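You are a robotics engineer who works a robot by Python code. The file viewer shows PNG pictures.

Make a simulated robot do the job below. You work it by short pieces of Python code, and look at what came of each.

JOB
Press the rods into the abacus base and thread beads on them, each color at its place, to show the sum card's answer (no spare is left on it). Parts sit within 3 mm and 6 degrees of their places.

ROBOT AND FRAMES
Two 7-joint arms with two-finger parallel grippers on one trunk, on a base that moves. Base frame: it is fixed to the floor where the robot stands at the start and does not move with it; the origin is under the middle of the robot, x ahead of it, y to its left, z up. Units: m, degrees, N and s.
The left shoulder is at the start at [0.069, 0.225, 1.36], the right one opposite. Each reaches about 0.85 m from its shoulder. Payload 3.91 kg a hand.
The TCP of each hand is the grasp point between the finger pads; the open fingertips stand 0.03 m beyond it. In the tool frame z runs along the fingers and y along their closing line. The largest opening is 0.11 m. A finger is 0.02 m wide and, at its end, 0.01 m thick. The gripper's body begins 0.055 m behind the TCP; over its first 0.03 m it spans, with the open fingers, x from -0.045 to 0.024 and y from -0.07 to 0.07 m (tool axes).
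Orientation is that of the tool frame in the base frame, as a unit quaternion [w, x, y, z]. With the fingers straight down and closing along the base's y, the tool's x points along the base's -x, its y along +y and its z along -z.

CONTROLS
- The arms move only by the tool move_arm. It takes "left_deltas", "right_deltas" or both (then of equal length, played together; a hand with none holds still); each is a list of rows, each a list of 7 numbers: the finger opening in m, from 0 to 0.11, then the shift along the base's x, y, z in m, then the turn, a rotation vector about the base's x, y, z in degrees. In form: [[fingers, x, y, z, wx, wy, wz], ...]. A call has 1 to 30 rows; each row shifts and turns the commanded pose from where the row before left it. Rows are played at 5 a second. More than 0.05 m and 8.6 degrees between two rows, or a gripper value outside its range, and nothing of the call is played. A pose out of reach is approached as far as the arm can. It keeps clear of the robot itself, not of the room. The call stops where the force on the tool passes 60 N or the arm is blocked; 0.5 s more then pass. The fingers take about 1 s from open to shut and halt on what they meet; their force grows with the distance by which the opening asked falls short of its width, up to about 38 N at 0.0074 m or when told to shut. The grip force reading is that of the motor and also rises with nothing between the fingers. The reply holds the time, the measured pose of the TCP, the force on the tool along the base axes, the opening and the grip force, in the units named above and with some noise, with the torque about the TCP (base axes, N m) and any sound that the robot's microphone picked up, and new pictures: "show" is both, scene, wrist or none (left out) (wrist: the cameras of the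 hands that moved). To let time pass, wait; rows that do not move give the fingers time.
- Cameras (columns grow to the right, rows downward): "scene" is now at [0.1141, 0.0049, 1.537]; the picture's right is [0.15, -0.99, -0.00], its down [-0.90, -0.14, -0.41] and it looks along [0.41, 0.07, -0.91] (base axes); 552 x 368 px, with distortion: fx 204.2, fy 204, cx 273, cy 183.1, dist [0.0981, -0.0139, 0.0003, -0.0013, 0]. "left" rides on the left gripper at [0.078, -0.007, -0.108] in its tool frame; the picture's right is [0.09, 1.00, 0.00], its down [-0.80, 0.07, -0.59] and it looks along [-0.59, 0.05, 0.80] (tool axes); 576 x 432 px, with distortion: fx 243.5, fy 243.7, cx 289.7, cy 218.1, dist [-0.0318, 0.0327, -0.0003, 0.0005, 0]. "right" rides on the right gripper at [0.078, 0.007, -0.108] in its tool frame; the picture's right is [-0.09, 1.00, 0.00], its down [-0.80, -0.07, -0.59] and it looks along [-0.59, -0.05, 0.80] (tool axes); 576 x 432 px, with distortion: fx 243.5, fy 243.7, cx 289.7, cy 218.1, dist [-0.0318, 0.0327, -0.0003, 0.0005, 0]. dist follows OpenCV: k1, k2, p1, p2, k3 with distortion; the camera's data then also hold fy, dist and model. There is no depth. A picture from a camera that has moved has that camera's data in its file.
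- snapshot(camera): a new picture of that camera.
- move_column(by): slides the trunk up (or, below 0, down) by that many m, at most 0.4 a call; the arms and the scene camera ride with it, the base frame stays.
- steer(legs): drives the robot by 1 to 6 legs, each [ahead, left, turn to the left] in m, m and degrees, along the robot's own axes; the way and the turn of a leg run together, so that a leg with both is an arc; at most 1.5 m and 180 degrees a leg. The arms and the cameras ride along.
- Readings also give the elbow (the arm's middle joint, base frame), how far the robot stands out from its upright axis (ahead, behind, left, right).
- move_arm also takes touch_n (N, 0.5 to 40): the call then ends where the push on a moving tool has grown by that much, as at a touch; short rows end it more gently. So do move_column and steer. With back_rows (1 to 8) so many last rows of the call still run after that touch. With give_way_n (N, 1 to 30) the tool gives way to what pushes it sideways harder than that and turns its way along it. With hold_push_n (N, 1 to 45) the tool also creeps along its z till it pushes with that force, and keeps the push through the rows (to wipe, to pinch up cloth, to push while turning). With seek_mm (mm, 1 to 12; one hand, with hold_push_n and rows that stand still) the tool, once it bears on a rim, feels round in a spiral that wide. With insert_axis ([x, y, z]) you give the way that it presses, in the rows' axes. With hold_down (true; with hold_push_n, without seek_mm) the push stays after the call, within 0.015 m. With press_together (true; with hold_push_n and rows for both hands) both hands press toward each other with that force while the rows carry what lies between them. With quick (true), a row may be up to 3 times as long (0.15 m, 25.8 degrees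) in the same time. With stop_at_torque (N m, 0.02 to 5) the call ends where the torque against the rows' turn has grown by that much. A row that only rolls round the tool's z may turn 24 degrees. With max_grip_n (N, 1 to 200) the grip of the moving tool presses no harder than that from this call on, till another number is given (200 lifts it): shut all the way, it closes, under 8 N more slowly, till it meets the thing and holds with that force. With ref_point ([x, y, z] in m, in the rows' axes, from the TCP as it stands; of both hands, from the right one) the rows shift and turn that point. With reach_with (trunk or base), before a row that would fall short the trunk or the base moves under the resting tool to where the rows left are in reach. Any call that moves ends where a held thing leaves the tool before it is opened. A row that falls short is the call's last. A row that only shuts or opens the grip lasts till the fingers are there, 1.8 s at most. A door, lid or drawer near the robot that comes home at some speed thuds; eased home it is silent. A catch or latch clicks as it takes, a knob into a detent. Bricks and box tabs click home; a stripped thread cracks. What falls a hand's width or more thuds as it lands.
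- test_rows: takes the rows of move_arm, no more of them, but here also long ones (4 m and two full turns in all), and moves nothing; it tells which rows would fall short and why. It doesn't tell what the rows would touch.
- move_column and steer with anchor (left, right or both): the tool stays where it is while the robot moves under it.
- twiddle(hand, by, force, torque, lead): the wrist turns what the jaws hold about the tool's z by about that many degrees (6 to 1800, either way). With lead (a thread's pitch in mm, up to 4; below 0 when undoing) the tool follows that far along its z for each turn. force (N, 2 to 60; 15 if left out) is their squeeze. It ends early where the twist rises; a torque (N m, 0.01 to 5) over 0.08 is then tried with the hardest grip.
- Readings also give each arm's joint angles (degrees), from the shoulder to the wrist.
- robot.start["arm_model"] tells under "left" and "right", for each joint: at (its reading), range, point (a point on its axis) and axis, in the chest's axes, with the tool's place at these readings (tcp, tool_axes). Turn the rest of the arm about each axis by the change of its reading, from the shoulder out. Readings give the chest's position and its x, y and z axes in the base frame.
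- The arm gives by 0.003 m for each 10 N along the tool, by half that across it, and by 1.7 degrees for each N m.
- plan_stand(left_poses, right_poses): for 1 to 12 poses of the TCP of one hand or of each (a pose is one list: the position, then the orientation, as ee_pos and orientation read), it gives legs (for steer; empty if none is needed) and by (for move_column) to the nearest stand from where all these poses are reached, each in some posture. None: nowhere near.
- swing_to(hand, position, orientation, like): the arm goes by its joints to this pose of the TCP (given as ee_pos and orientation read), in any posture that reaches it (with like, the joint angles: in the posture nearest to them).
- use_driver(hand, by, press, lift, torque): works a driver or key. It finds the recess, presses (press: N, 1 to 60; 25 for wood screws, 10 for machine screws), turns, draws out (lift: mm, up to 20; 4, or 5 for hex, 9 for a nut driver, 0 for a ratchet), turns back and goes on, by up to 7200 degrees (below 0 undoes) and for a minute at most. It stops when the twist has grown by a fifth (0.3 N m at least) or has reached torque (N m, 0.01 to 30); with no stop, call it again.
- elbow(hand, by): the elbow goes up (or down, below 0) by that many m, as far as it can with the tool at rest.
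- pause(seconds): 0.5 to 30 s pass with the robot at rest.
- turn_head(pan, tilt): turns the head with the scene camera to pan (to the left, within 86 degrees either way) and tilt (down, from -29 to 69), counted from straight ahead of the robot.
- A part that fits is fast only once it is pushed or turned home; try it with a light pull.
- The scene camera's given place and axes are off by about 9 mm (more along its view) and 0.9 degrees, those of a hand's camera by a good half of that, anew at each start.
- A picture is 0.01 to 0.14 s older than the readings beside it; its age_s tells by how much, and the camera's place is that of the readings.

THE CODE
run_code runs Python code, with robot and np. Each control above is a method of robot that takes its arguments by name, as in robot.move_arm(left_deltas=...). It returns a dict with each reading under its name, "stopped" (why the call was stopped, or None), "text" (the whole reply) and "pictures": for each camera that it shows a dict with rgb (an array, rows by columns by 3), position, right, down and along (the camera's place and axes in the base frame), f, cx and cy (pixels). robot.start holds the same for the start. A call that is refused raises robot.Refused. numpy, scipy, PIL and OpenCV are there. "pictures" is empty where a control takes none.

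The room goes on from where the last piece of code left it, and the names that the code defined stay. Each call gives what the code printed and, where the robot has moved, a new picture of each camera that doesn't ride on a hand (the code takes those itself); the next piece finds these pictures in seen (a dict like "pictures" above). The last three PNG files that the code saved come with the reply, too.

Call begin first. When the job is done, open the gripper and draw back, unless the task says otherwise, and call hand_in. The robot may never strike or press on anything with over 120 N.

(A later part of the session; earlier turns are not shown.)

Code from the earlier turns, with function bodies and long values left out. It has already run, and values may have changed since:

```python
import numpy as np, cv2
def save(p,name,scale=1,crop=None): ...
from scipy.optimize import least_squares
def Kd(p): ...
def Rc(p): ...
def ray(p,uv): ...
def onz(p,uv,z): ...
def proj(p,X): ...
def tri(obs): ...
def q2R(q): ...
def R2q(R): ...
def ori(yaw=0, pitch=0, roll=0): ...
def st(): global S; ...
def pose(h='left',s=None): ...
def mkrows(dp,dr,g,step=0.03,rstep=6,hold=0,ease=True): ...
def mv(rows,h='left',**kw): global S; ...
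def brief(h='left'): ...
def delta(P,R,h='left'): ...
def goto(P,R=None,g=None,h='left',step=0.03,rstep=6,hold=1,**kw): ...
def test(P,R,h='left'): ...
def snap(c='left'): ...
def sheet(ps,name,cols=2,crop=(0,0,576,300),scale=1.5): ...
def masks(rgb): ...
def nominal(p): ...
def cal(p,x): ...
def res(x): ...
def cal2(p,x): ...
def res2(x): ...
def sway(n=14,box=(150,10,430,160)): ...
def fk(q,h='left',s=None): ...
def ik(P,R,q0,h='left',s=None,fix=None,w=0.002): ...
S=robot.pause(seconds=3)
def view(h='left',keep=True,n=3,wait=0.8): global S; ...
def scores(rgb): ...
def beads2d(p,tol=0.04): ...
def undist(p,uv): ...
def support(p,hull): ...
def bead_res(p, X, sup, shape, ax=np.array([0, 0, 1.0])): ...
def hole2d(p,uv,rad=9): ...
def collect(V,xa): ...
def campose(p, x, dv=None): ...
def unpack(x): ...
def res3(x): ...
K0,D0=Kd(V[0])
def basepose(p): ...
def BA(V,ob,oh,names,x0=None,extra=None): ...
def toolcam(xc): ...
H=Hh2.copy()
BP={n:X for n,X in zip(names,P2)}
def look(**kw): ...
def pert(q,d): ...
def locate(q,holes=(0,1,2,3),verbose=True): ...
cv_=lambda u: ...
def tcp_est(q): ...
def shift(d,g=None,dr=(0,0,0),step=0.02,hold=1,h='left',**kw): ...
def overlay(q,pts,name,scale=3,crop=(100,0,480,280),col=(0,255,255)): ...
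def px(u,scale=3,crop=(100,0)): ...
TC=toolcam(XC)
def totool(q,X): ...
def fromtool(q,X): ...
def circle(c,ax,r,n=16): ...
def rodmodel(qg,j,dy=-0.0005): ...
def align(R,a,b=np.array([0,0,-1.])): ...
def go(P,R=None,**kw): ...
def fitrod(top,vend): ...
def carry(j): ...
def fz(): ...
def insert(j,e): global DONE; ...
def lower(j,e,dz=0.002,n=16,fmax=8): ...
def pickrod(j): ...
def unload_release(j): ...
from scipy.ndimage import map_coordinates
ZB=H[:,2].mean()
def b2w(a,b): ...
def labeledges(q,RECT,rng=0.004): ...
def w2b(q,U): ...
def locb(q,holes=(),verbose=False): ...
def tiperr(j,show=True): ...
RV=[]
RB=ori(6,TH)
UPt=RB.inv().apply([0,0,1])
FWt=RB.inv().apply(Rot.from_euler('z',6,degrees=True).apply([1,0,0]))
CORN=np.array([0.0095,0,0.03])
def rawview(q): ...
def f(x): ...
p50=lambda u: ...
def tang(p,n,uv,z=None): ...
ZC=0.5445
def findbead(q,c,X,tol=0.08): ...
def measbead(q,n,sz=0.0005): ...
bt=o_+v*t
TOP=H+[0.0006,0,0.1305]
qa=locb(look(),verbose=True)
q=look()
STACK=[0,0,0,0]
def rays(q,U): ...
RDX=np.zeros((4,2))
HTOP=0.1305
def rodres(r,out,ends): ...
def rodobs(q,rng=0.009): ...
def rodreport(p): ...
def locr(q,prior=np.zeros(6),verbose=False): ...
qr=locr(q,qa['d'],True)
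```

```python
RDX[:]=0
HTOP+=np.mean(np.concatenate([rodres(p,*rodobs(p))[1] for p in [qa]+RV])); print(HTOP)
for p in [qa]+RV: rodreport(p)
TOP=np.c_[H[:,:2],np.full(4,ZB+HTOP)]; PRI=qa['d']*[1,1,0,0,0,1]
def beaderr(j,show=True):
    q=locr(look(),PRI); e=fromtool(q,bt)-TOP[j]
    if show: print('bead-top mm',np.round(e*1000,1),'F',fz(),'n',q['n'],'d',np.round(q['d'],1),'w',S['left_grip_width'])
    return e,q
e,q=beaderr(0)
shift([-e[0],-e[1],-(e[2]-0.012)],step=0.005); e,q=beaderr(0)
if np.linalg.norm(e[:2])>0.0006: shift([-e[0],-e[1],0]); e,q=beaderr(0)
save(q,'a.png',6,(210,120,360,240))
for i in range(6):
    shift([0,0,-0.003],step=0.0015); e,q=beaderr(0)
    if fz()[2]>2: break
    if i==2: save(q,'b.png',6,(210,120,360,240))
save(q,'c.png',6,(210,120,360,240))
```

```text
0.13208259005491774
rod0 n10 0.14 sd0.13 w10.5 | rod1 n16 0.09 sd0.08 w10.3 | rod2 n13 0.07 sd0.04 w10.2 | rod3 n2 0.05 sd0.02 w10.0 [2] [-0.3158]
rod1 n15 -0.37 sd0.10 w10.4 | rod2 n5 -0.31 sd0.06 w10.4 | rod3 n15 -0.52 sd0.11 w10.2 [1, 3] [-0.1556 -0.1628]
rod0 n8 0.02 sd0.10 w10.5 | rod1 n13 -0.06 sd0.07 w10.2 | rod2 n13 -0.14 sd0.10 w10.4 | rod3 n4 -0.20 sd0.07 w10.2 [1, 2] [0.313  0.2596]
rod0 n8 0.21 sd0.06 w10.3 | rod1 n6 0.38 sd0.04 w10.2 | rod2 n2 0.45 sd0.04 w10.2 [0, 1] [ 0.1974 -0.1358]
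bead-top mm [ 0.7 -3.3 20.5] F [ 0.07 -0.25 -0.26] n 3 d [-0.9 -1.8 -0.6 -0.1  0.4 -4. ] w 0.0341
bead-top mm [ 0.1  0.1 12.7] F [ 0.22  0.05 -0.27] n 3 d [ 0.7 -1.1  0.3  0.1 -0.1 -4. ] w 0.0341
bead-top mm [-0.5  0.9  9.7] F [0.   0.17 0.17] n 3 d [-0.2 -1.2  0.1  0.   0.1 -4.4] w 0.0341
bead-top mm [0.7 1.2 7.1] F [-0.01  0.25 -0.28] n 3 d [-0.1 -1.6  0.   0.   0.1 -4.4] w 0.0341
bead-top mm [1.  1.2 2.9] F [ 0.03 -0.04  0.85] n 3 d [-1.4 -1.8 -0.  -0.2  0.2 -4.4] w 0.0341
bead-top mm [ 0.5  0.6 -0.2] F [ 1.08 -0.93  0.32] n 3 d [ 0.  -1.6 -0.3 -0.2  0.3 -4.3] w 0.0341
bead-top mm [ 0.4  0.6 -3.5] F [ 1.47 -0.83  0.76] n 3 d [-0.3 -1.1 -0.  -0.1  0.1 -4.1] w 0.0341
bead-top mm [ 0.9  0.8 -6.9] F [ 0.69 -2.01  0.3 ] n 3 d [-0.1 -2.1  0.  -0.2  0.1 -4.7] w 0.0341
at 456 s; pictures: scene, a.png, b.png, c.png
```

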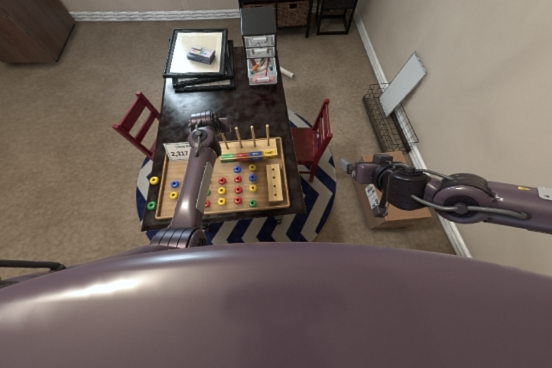

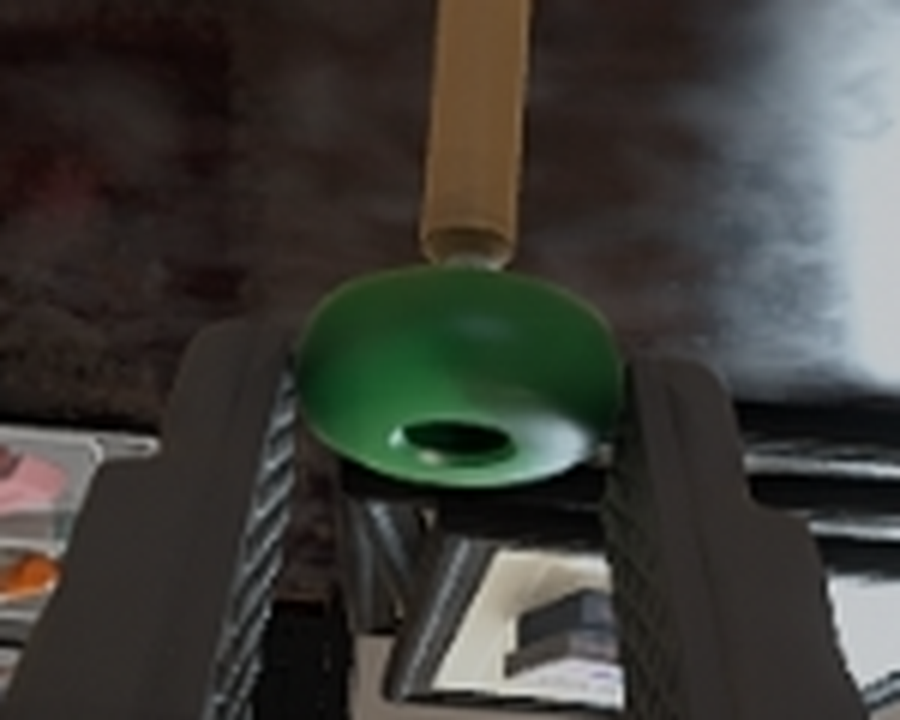

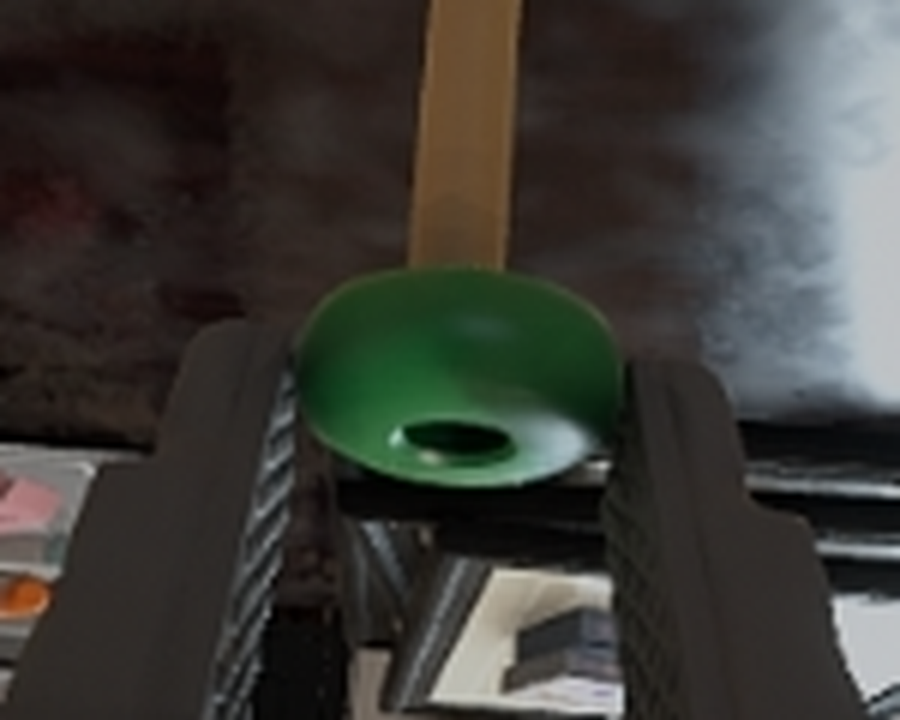

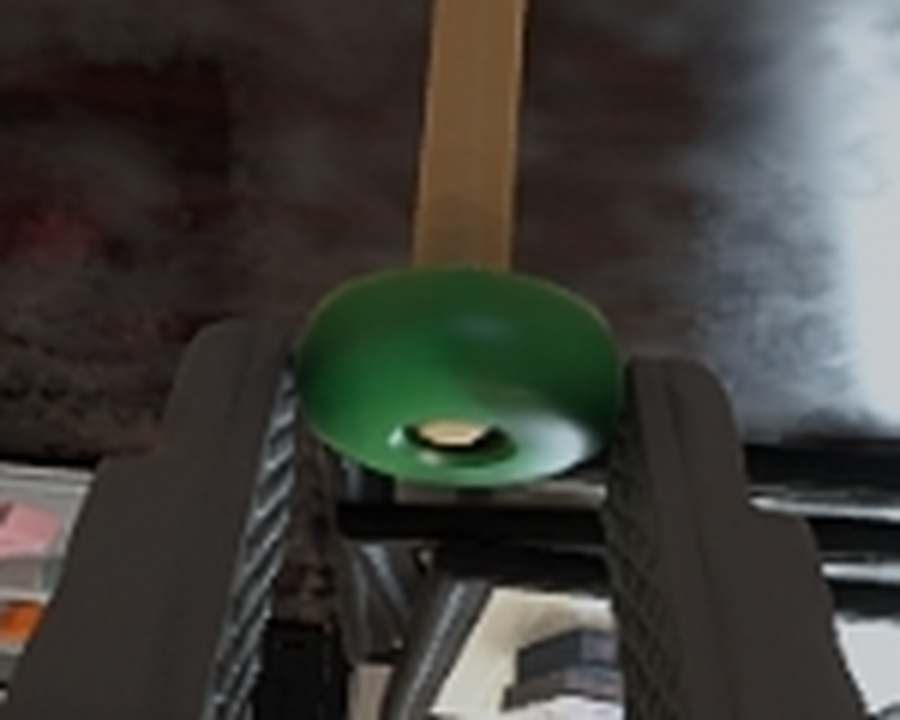

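```python
def relief(k=0.0004,cap=0.001,th=0.5):
    f=fz()[:2]; return np.clip(f*k,-cap,cap)*(np.abs(f)>th)
def slide(j,e,seat):
    # seat: wanted height of the bead's middle over the rod's top (negative)
    z=e[2]
    while z>seat+0.0035:
        dz=min(0.02,z-seat-0.003); d=relief(); shift([d[0],d[1],-dz],step=0.005,touch_n=5); stopped=S['stopped']
        q=look(n=1); r=pert(q,PRI/1000); e=fromtool(r,bt)-TOP[j]; z=e[2]; print('  slide',np.round(e*1000,1),fz(),S['left_torque'])
        if stopped or fz()[2]>3: return e,r,False
    return e,r,True
e,q,ok=slide(0,e,-HTOP+0.0075)
overlay(q,np.r_[H],'a.png',3,(50,0,530,280))
```

```text
slide [  1.6  -0.1 -26.8] [1.23 0.38 0.37] [0.02, -0.04, -0.03]
  slide [  1.7   0.9 -45.6] [-0.08 -1.39  0.14] [-0.07, -0.02, 0.0]
  slide [  1.7  -0.2 -66. ] [-0.21 -0.2   0.04] [-0.02, -0.03, 0.01]
  slide [  1.9  -0.1 -86.7] [-0.27  0.05 -0.06] [0.01, 0.01, 0.06]
  slide [   2.4   -0.6 -105.4] [-0.05  0.46 -0.22] [0.02, -0.03, 0.02]
  slide [   1.6    0.3 -121.6] [ 0.15 -0.05  0.1 ] [0.0, -0.01, 0.0]
at 470 s; pictures: scene, a.png
```

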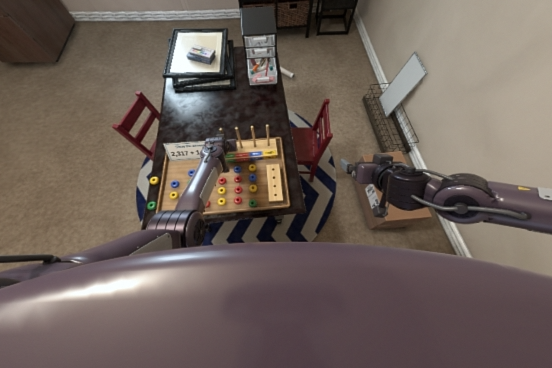

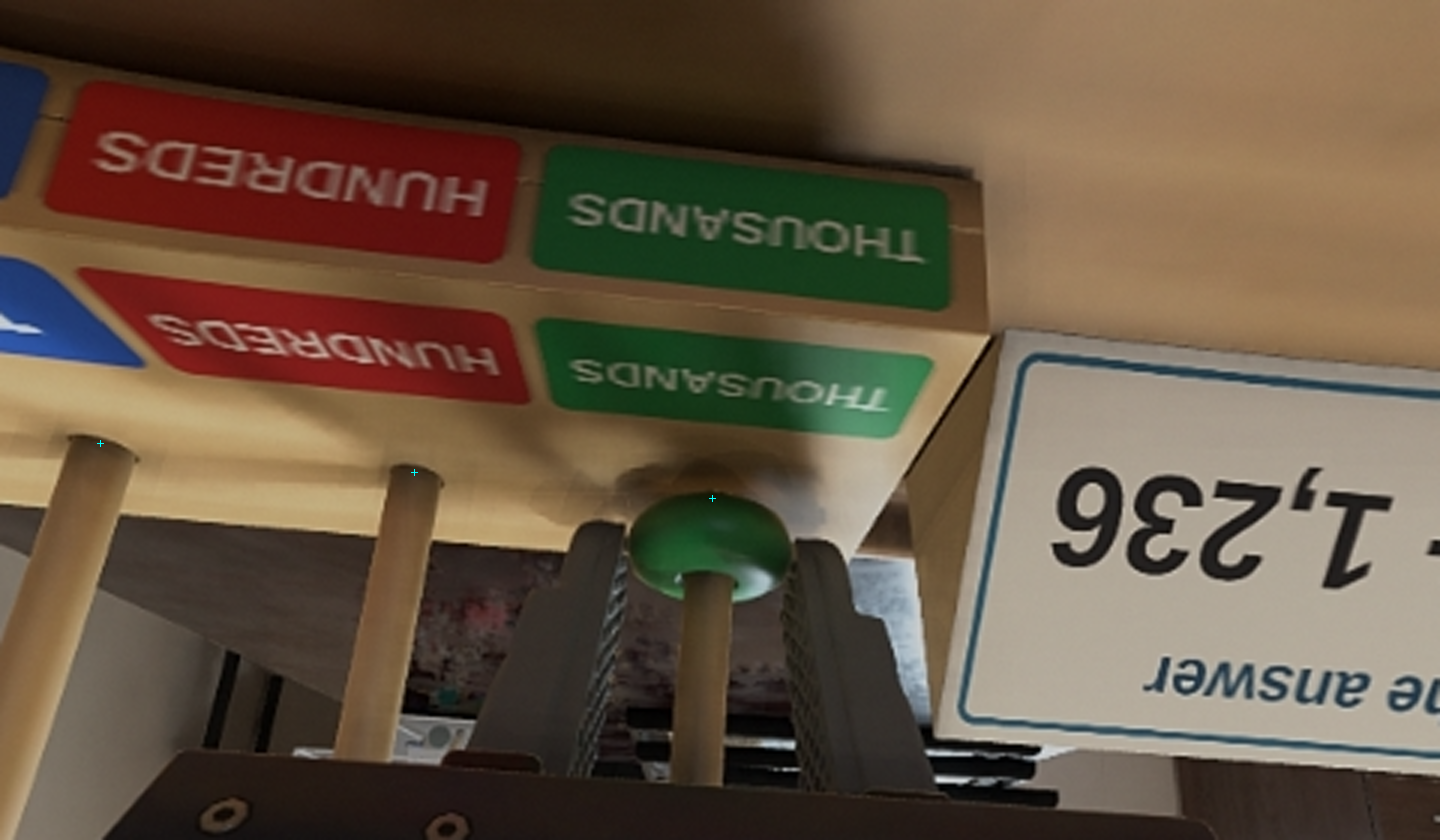

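```python
def setdown(j,maxd=0.007):
    shift([0,0,-maxd],step=0.001,touch_n=2); stopped=S['stopped']; q=look(n=1); e=fromtool(pert(q,PRI/1000),bt)-TOP[j]; print('  set',np.round(e*1000,1),'height',round((e[2]+HTOP)*1000,1),fz(),bool(stopped))
    return e,stopped
def letgo():
    mv([[0.042,0,0,0,0,0,0]]*3); st()
    shift(RB.apply([0,0,-0.03]),step=0.01,hold=0,touch_n=6); shift([-0.05,-0.005,0.04],step=0.025)
e,_=setdown(0); letgo(); q=look(); STACK[0]=1
overlay(q,[],'a.png',3,(50,0,530,280))
q=locb(q,verbose=True)
```

```text
STOP: stopped in row 7 (left hand): the force on the tool changed by as much as was asked; the commanded pose now lies on the row's line, as far along as the tool got
  set [  -0.2    0.9 -126.1] height 6.0 [ 1.28 -2.29  0.04] True
locb 67 0 [  0.7577   0.0325  -0.0937  -0.2424   0.0079 -10.3582] 0.4
at 480 s; pictures: scene, a.png
```

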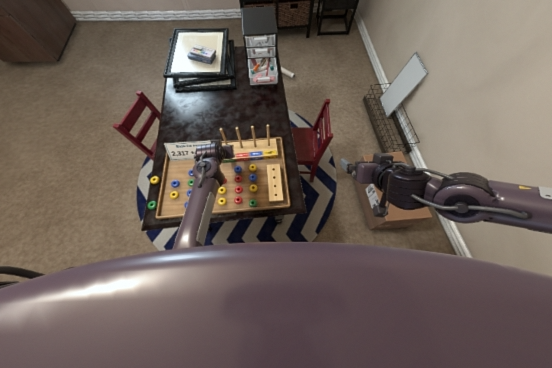

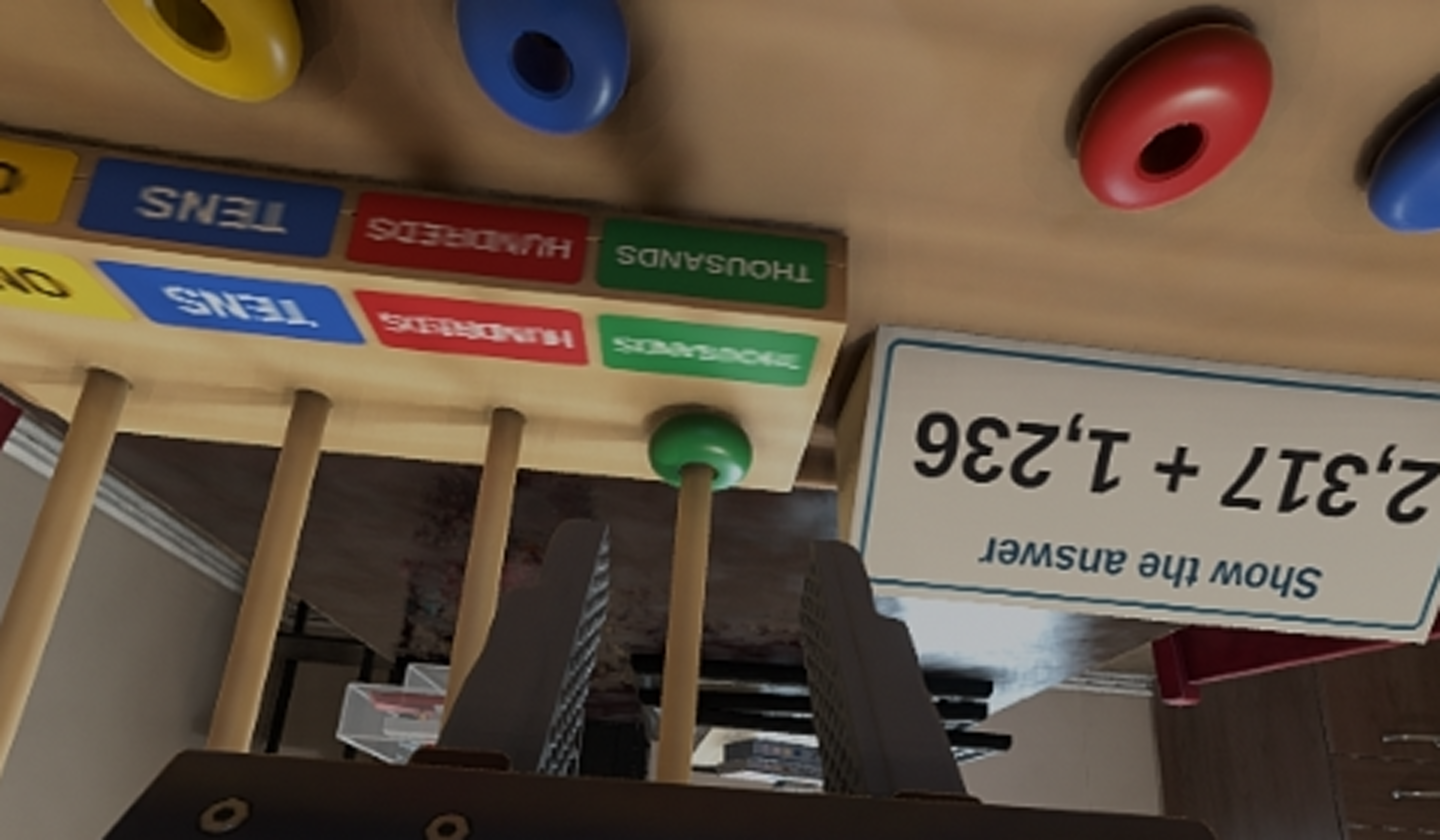

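```python
USED=['g0']; BT0=CORN+0.0031*UPt+0.0003*FWt; LOG={}
class Halt(Exception): pass
def chk():
    if S['stopped'] or 'out of reach' in S['text']: raise Halt(S['stopped'] or 'reach')
def pick(n):
    global bt
    X0=np.r_[BP[n][:2],ZC]
    goto(X0+[0,0,0.06]-RB.apply(BT0),RB,g=0.048); chk()
    qh=look(); X,r_=measbead(qh,n); dX=X-X0-[0.0016,0,0]; print(n,'seen at',np.round(dX*1000,1),'fit',np.round(r_,1),'q',S['left_joint angles'])
    if np.linalg.norm(dX[:2])>0.004: raise Halt('bead not where expected')
    Xw=X0+np.r_[dX[:2]*0.4,0]; Xrel=X0+np.r_[dX[:2]*0.7,0]
    shift(Xrel+[0,0,0.02]-fromtool(qh,BT0),step=0.015); chk(); q=look(n=1)
    d=Xw+[0,0,0.004]-fromtool(q,BT0); shift(d*[0.6,0.6,1],step=0.006,touch_n=4); chk(); q=look(n=1)
    k=findbead(q,n[0],X0); k=k[k[:,1]>proj(q,X0)[0,1]-6]; uc=(k[:,0].min()+k[:,0].max())/2; u0=proj(TC,totool(q,Xw)*[1,0,1])[0,0]; dy=(uc-u0)/243.5*0.152
    d=Xw-fromtool(q,BT0); print('  side',round(dy*1000,1),'odo',np.round(d*1000,1),'width px',round(np.ptp(k[:,0]),1))
    if abs(dy)>0.004: raise Halt('off centre')
    shift([0.6*d[0],dy,0]); shift([0,0,-0.010],step=0.001,touch_n=2)
    if not S['stopped']: raise Halt('no touch')
    shift([0,0,0.0005]); q0=look(n=1); print('  corner',fromtool(q0,CORN),fz())
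    if fromtool(q0,CORN)[2]>0.5435: raise Halt('touch too high')
    mv([[0.04,0,0,0,0,0,0]],max_grip_n=20); mv([[0.0,0,0,0,0,0,0]]*4); qg=look(); fg=fz()
    b=(totool(q0,Xw)+totool(qg,Xw))/2; fw=(b-CORN)@FWt; bt=CORN+0.0031*UPt+fw*FWt
    shift([0,0,0.025],step=0.01,hold=0); shift([0,0,0.06]); q=look(); LOG[n]=[qh,qg,q]
    print('  held',S['left_grip_width'],S['left_finger_force'],'fw',round(fw*1000,1),'F at grip',fg)
    if not 0.031<S['left_grip_width']<0.036: raise Halt('bad grip')
    USED.append(n)
def show(n,name='a.png'): sheet(LOG[n],name,cols=3,crop=(200,60,380,250),scale=3)
def thread(n,j):
    global PRI
    xa_=TOP[j]+[-0.088,-0.009,0.024]
    p,_=pose()
    if p[0]>0.56 or True: goto(np.r_[np.minimum(p[0],0.585),(p[1]+xa_[1])/2,0.735],RB,hold=0); chk()
    goto(xa_-RB.apply(bt),RB); chk(); qa=locb(look()); PRI=qa['d']*[0.8,0.8,0,0,0,1]+PRI*[0.2,0.2,0,0,0,0]; print('  base',np.round(qa['d'],1))
    LOG[n].append(qa)
    shift(TOP[j]+[0,0,0.022]-fromtool(qa,bt),step=0.025); chk(); e,q=beaderr(j)
    if q['n']<2 or np.linalg.norm(e[:2])>0.006: raise Halt('rods not found')
    shift([-e[0],-e[1],-(e[2]-0.0125)],step=0.005); e,q=beaderr(j)
    for i in range(2):
        if np.linalg.norm(e[:2])>0.0009: shift([-0.7*e[0],-0.7*e[1],0]); e,q=beaderr(j)
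    LOG[n].append(q)
    for i in range(9):
        d=relief()
        if e[2]>0.005 and not d.any(): d=-0.5*e[:2]
        shift([d[0],d[1],-0.003 if e[2]>0 else -0.005],step=0.002); e,q=beaderr(j)
        if fz()[2]>2.5: LOG[n].append(q); raise Halt('bead bears on the rod')
        if e[2]<-0.008: break
    LOG[n].append(q); return e
pick('g1'); e=thread('g1',0); show('g1')
```

```text
g1 seen at [-0.3  0.2  0. ] fit [-0.  -0.   0.7 -0.1 -0.1 -0.2  0.5] q [-9.8, -1.2, 11.7, 87.2, -7.3, -39.9, 0.2]
  side -0.1 odo [-0.3 -1.  -5. ] width px 51.7
STOP: stopped in row 10 (left hand): the force on the tool changed by as much as was asked; the commanded pose now lies on the row's line, as far along as the tool got
  corner [0.5276 0.0963 0.5414] [-0.28 -0.05  0.11]
  held 0.0339 17.5 fw 1.3 F at grip [0.07 0.25 0.92]
  base [ 1.  -0.3 -1.4  0.6  0.5 -9.3]
bead-top mm [-0.  -2.  22.5] F [ 0.23  0.07 -0.14] n 3 d [  0.7  -1.5   0.4  -0.   -0.1 -10.1] w 0.0339
bead-top mm [-0.3 -0.6 13.2] F [-0.09 -0.11 -0.21] n 3 d [ 0.8 -1.1 -1.6 -0.1  0.3 -9.1] w 0.0339
bead-top mm [ 0.3  0.2 10.9] F [-0.01 -0.17  0.09] n 3 d [ 0.7 -0.7  0.   0.1  0.1 -9.8] w 0.0339
bead-top mm [ 0.8 -0.4  8. ] F [-0.11 -0.15  0.01] n 3 d [ 1.2 -1.5  0.1  0.1 -0.1 -9.9] w 0.0339
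bead-top mm [ 0.6 -0.   4.3] F [-0.27 -0.01 -0.06] n 3 d [ -0.2  -1.2   0.3  -0.    0.  -10.4] w 0.0339
bead-top mm [0.  0.4 0.9] F [ 0.05 -0.34  0.13] n 3 d [ 0.1 -1.2  0.  -0.1  0.1 -9.8] w 0.0339
bead-top mm [-0.1  0.4 -2.1] F [ 0.31  0.21 -0.01] n 3 d [ 0.7 -1.6 -0.4 -0.1  0.2 -9.6] w 0.0339
bead-top mm [-0.2 -0.1 -8.2] F [ 0.25 -0.17 -0.14] n 3 d [ 0.9 -0.2 -0.  -0.1  0.  -9.3] w 0.0339
at 518 s; pictures: scene, a.png
```

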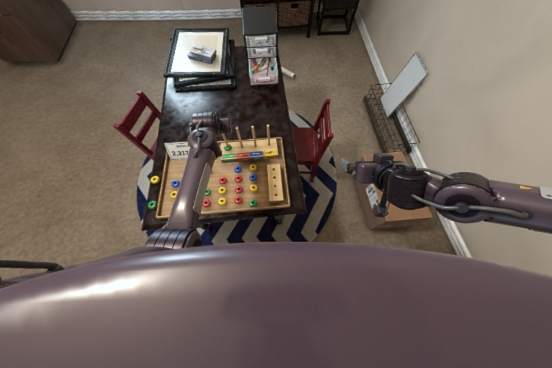

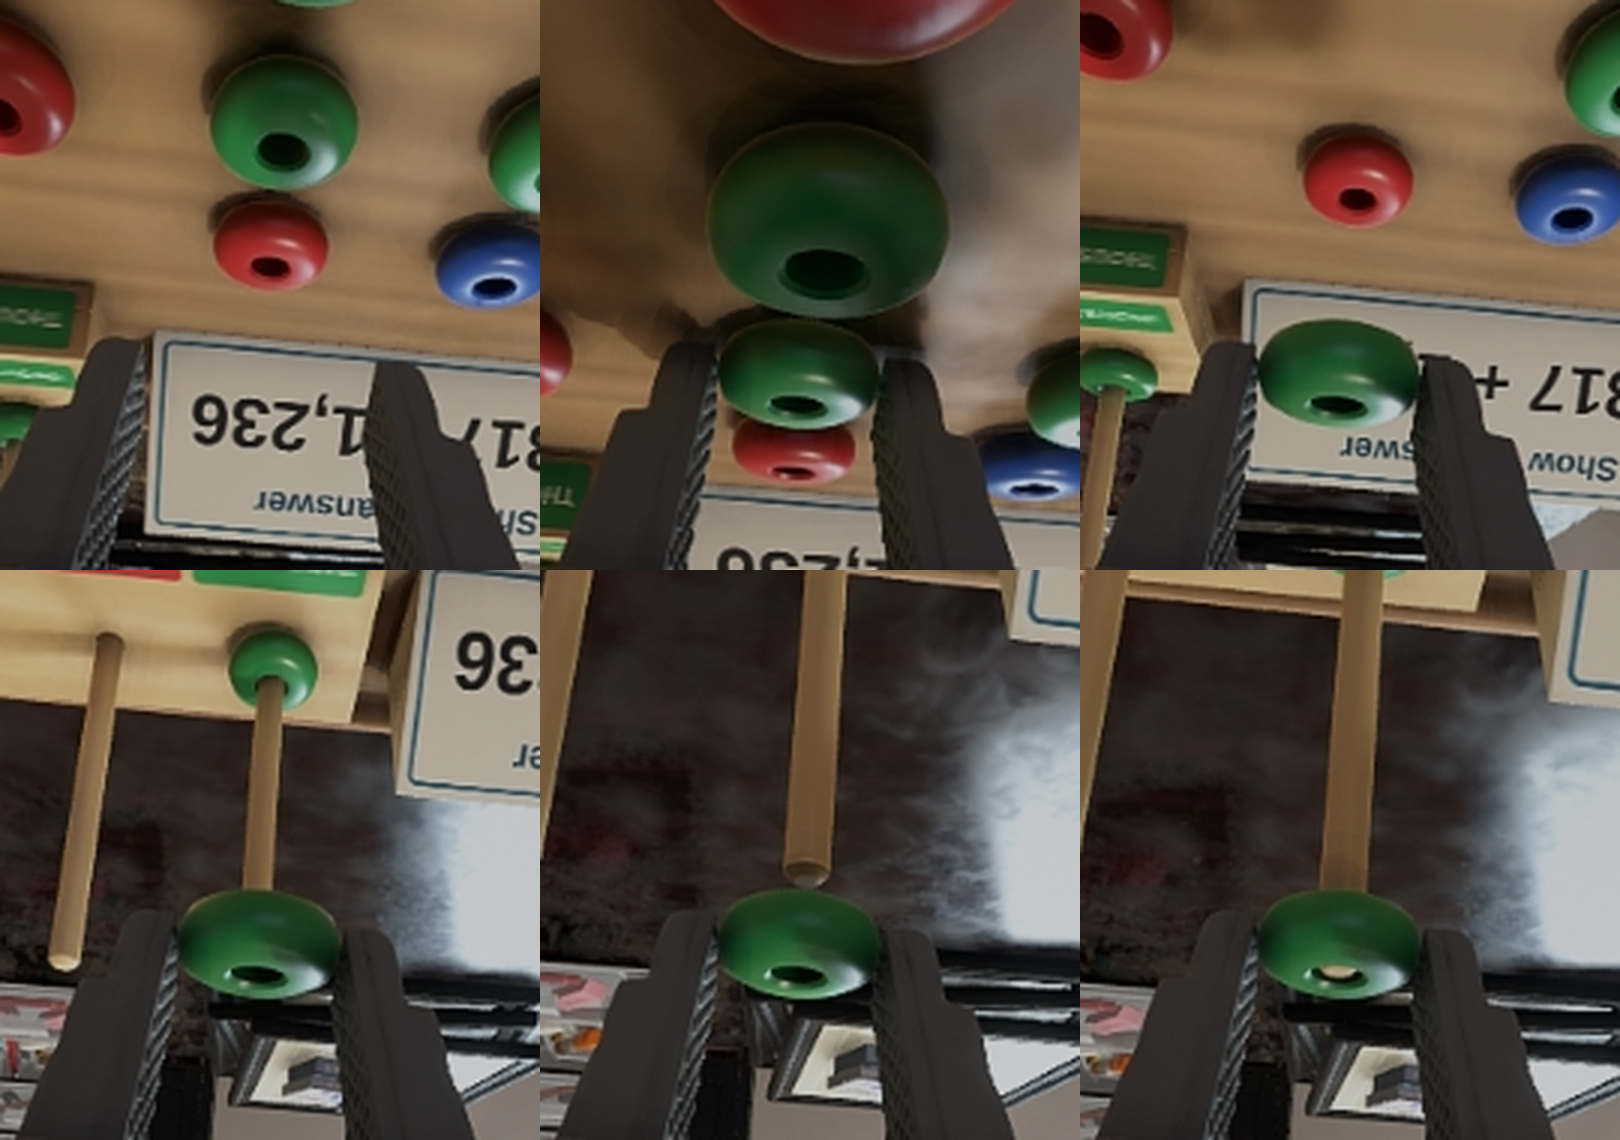

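```python
e,q,ok=slide(0,e,-HTOP+0.0075+0.015)
for i in range(8):
    d=relief(); shift([d[0],d[1],-0.001]); q=look(n=1); e=fromtool(pert(q,PRI/1000),bt)-TOP[0]; print(round((e[2]+HTOP)*1000,1),fz())
    if fz()[2]>1: break
save(q,'b.png',4,(200,100,380,250))
letgo(); STACK[0]=2; q=look(); overlay(q,[],'a.png',3,(50,0,530,280)); q=locb(q,verbose=True)
```

```text
slide [  0.9   1.6 -26.4] [-0.28 -0.89  0.32] [-0.02, 0.04, -0.01]
  slide [ -0.2   0.7 -46.5] [-0.31 -0.06  0.07] [-0.03, -0.03, 0.0]
  slide [  0.7   1.  -66.3] [-0.52  0.24 -0.27] [0.01, 0.01, -0.02]
  slide [ -0.3   1.1 -86. ] [-0.19 -0.12 -0.12] [-0.03, -0.02, 0.03]
  slide [   0.3   -0.2 -105.2] [0.1  0.21 0.07] [-0.02, -0.01, -0.03]
  slide [   0.2    0.3 -107.5] [0.45 0.4  0.09] [0.02, 0.0, 0.01]
24.0 [-0.26 -0.22 -0.23]
22.9 [ 0.02  0.   -0.36]
21.5 [ 0.33  0.2  -0.16]
20.1 [ 0.23 -0.2  -0.05]
20.0 [-0.02 -0.06 -0.19]
20.0 [0.04 0.02 0.23]
19.9 [0.05 0.54 1.89]
locb 70 0 [ 0.8159 -0.0768 -0.4454  0.3233  0.3686 -8.9988] 0.41
at 547 s; pictures: scene, b.png, a.png
```

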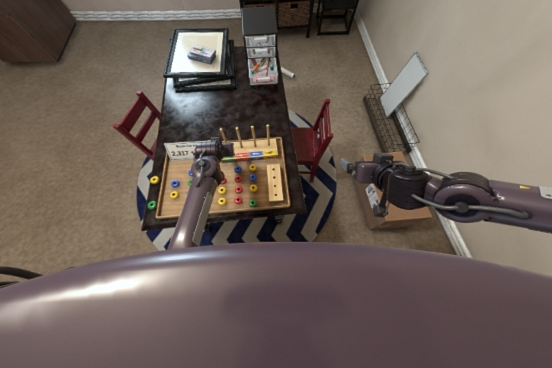

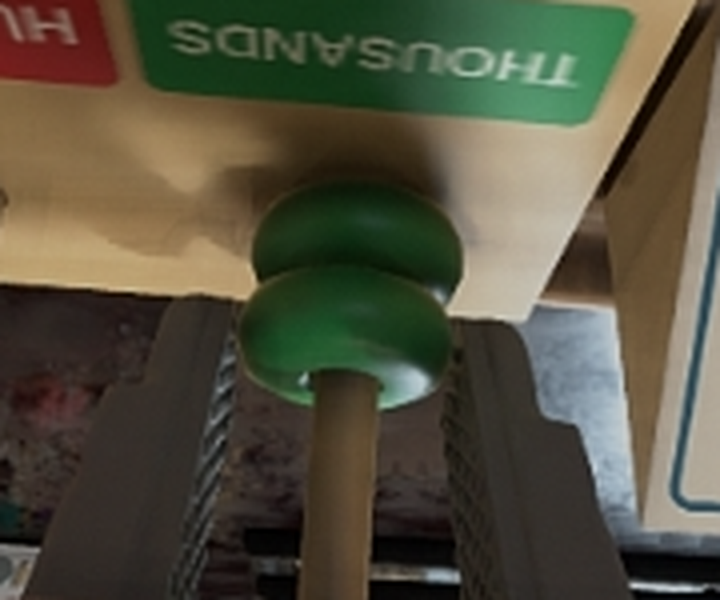

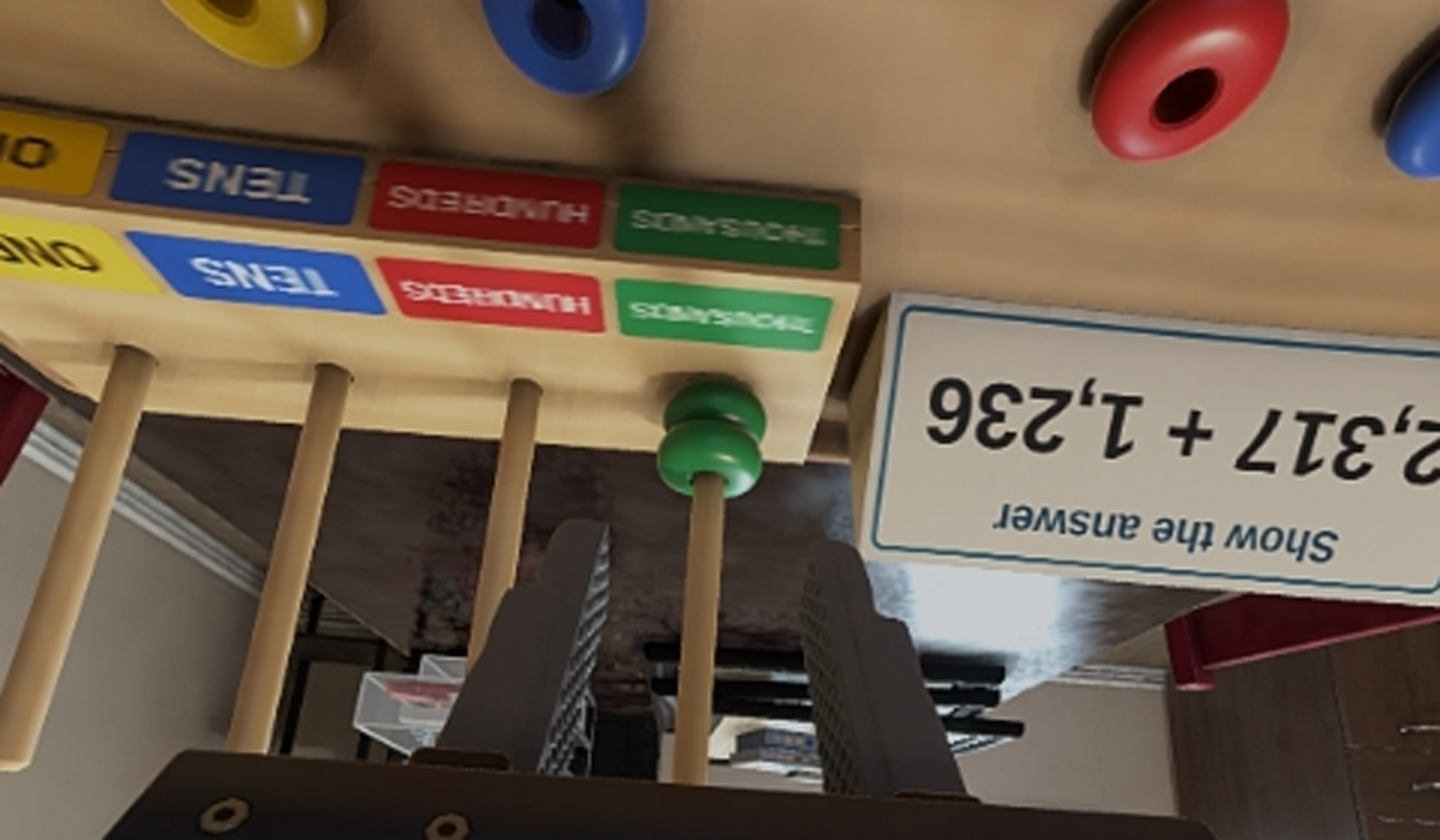

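```python
def seat(n,j,e):
    tgt=-HTOP+0.006+0.014*STACK[j]; z=e[2]
    while z>tgt+0.0045:
        dz=min(0.025,z-tgt-0.003); d=relief(); shift([d[0],d[1],-dz],step=0.005,touch_n=5); stopped=S['stopped']
        q=look(n=1,wait=0.6); e=fromtool(pert(q,PRI/1000),bt)-TOP[j]; z=e[2]
        if np.abs(fz()).max()>1: print('  slide',np.round(e*1000,1),fz())
        if stopped or fz()[2]>3: LOG[n].append(q); raise Halt('stuck on the way down')
    for i in range(7):
        d=relief(); shift([d[0],d[1],-0.0012]); q=look(n=1,wait=0.6); e=fromtool(pert(q,PRI/1000),bt)-TOP[j]
        if fz()[2]>0.7 or e[2]<tgt-0.0003: break
    print('  seated at',round((e[2]+HTOP)*1000,1),'expected',round((tgt+HTOP)*1000,1),fz())
    letgo(); STACK[j]+=1; q=look(); LOG[n].append(q); return q
def beaderr(j,show=False):
    q=locr(look(wait=0.6),PRI); e=fromtool(q,bt)-TOP[j]
    if show or np.abs(fz()).max()>0.9 or q['n']<2: print('  bead-top mm',np.round(e*1000,1),'F',fz(),'n',q['n'],'d',np.round(q['d'],1))
    return e,q
def place(n,j,name='a.png'):
    try:
        pick(n); e=thread(n,j); print('  on rod',np.round(e*1000,1),fz()); seat(n,j,e); ok=True
    except Halt as ex:
        print('HALT',ex); brief(); LOG.setdefault(n,[]).append(look()); ok=False
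    L=LOG[n]; sheet([L[i] for i in (2,5,6)] if ok else L[-3:],name,cols=3,crop=(170,40,410,250),scale=2.2); return ok
place('g3',0)
```

```text
g3 seen at [-2.7  0.  -0.3] fit [ 0.2 -0.2  0.4  0.3 -0.3 -0.1  1.1] q [-19.9, 0.4, 10.2, 95.5, -8.7, -38.3, 4.4]
  side -0.4 odo [ 1.4 -0.6 -4. ] width px 51.0
STOP: stopped in row 9 (left hand): the force on the tool changed by as much as was asked; the commanded pose now lies on the row's line, as far along as the tool got
  corner [0.4768 0.0931 0.5413] [-0.24 -0.22  0.05]
  held 0.034 18.0 fw -0.5 F at grip [ 0.29  0.42 -0.08]
  base [ 0.7 -0.7 -0.9  0.5  0.4 -9.4]
  bead-top mm [0.2 0.4 2. ] F [-1.44  0.03  3.51] n 3 d [ 0.2 -1.6 -0.2 -0.2  0.2 -9.8]
HALT bead bears on the rod
left t 579.8 p [0.6757 0.0217 0.7289] z [ 0.6155  0.0661 -0.7854] F [-1.2, 0.3, 4.5] T [-0.02, 0.06, -0.01] w 0.034 gf 17.7 q [16.8, -1.5, -2.6, 73.4, 7.4, -52.5, 0.3]
at 581 s; pictures: scene, a.png
```

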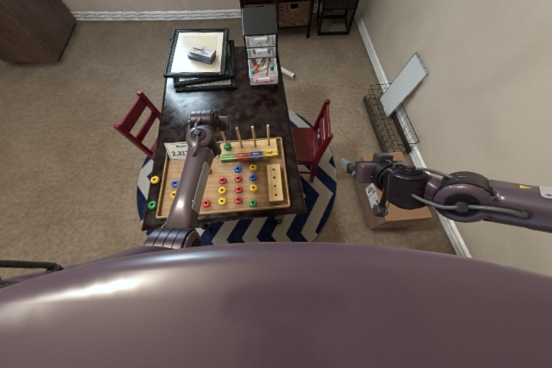

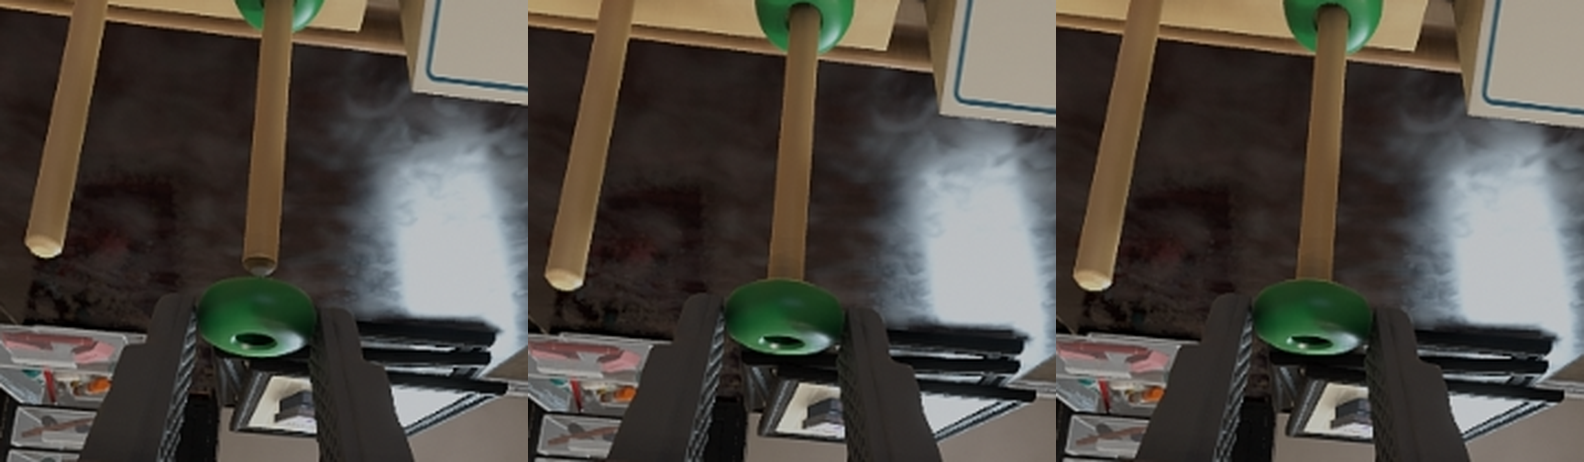

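```python
shift([-0.0012,0,0.003]); e,q=beaderr(0,True)
sheet([LOG['g1'][4],LOG['g3'][2],LOG['g3'][4],q],'a.png',cols=2,crop=(245,150,330,210),scale=9)
```

```text
bead-top mm [-0.8  0.7  2.4] F [ 0.3  -0.14 -0.28] n 3 d [ 1.1 -1.9 -0.5 -0.1  0.2 -9.6]
at 582 s; pictures: scene, a.png
```

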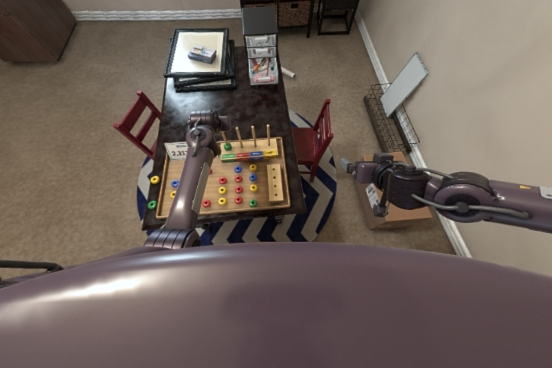

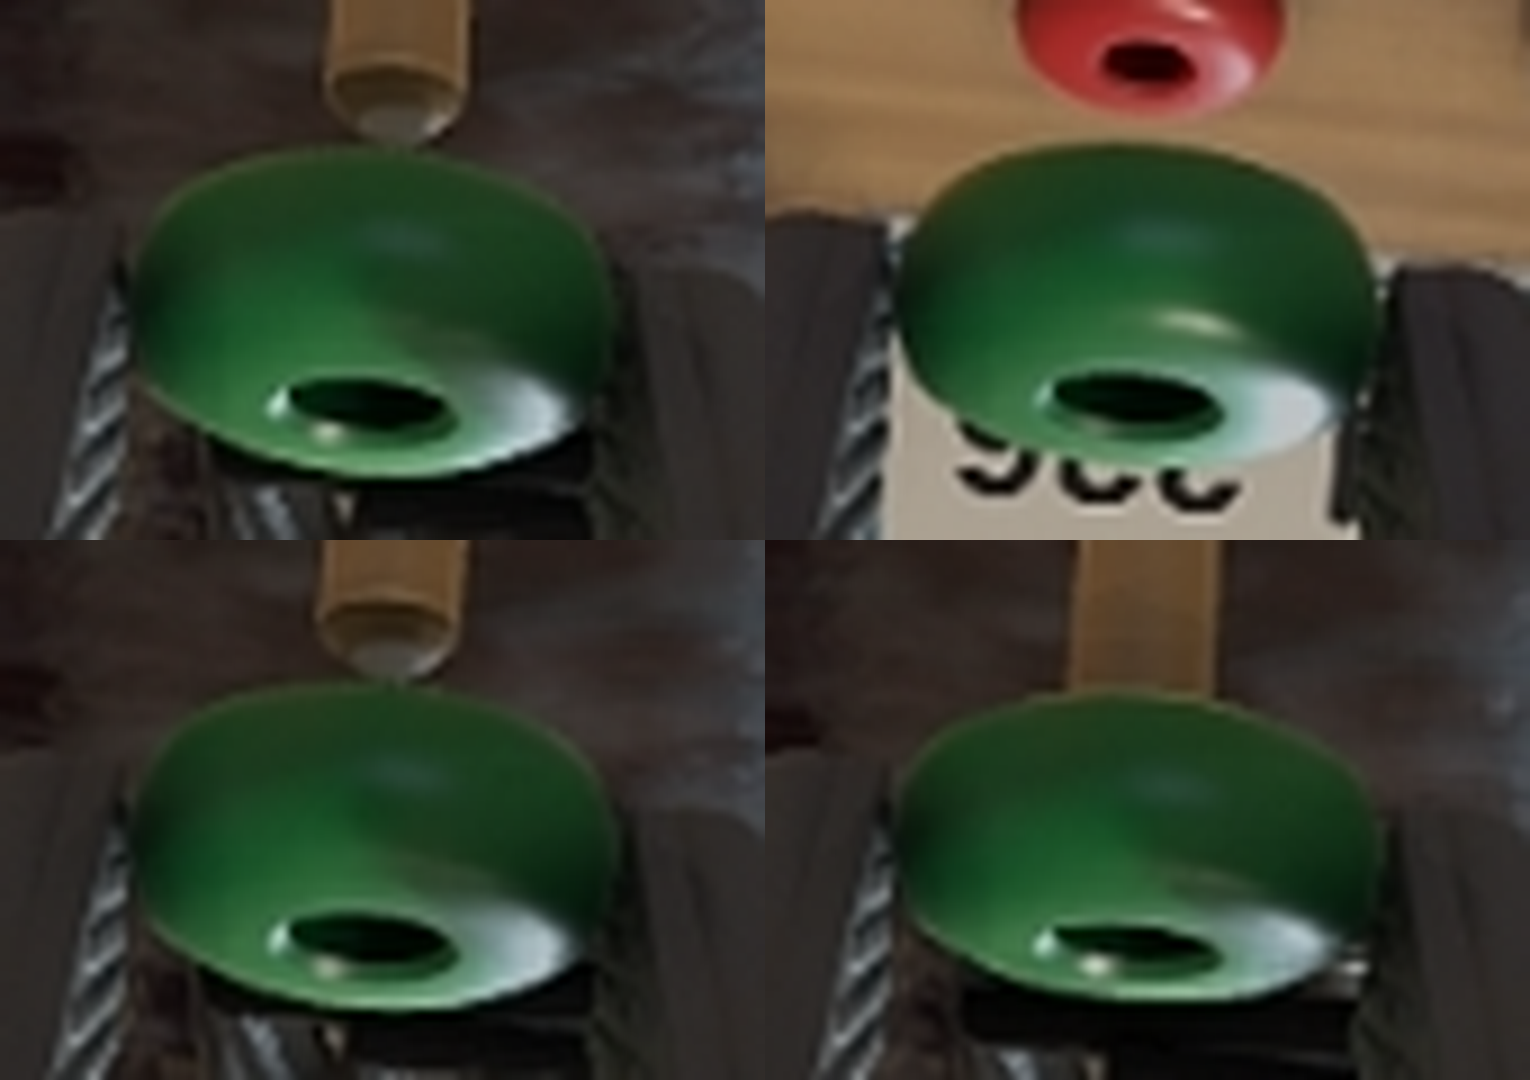

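```python
bt=CORN+0.0031*UPt+0.0008*FWt
def enter(n,j,e):
    for i in range(22):
        d=relief(0.0005,0.001,0.45); f=fz()
        if e[2]>0.005 and not d.any(): d=-0.5*e[:2]
        dz=-0.003 if e[2]>0.0075 else (-0.0015 if e[2]>0.0 else -0.004)
        if f[2]>1.5: dz=0.0005
        shift([d[0],d[1],dz],step=0.002); e,q=beaderr(j)
        if fz()[2]>5: LOG[n].append(q); raise Halt('bead bears on the rod')
        if e[2]<-0.008: LOG[n].append(q); return e
    raise Halt('did not enter')
e,q=beaderr(0,True); e=enter('g3',0,e); print(e,fz()); save(LOG['g3'][-1],'b.png',9,(245,150,330,210))
q=seat('g3',0,e); overlay(q,[],'a.png',3,(50,0,530,280))
```

```text
bead-top mm [0.5 0.8 2.4] F [ 0.22 -0.2  -0.01] n 3 d [ 1.2 -1.9 -0.5 -0.1  0.2 -9.6]
[ 0.0003  0.0005 -0.0082] [-0.39 -0.35  0.21]
  slide [ -0.3   1.4 -32.8] [-0.49 -1.58  0.22]
  seated at 34.0 expected 34.0 [-2.16 -0.48  2.8 ]
at 607 s; pictures: scene, b.png, a.png
```

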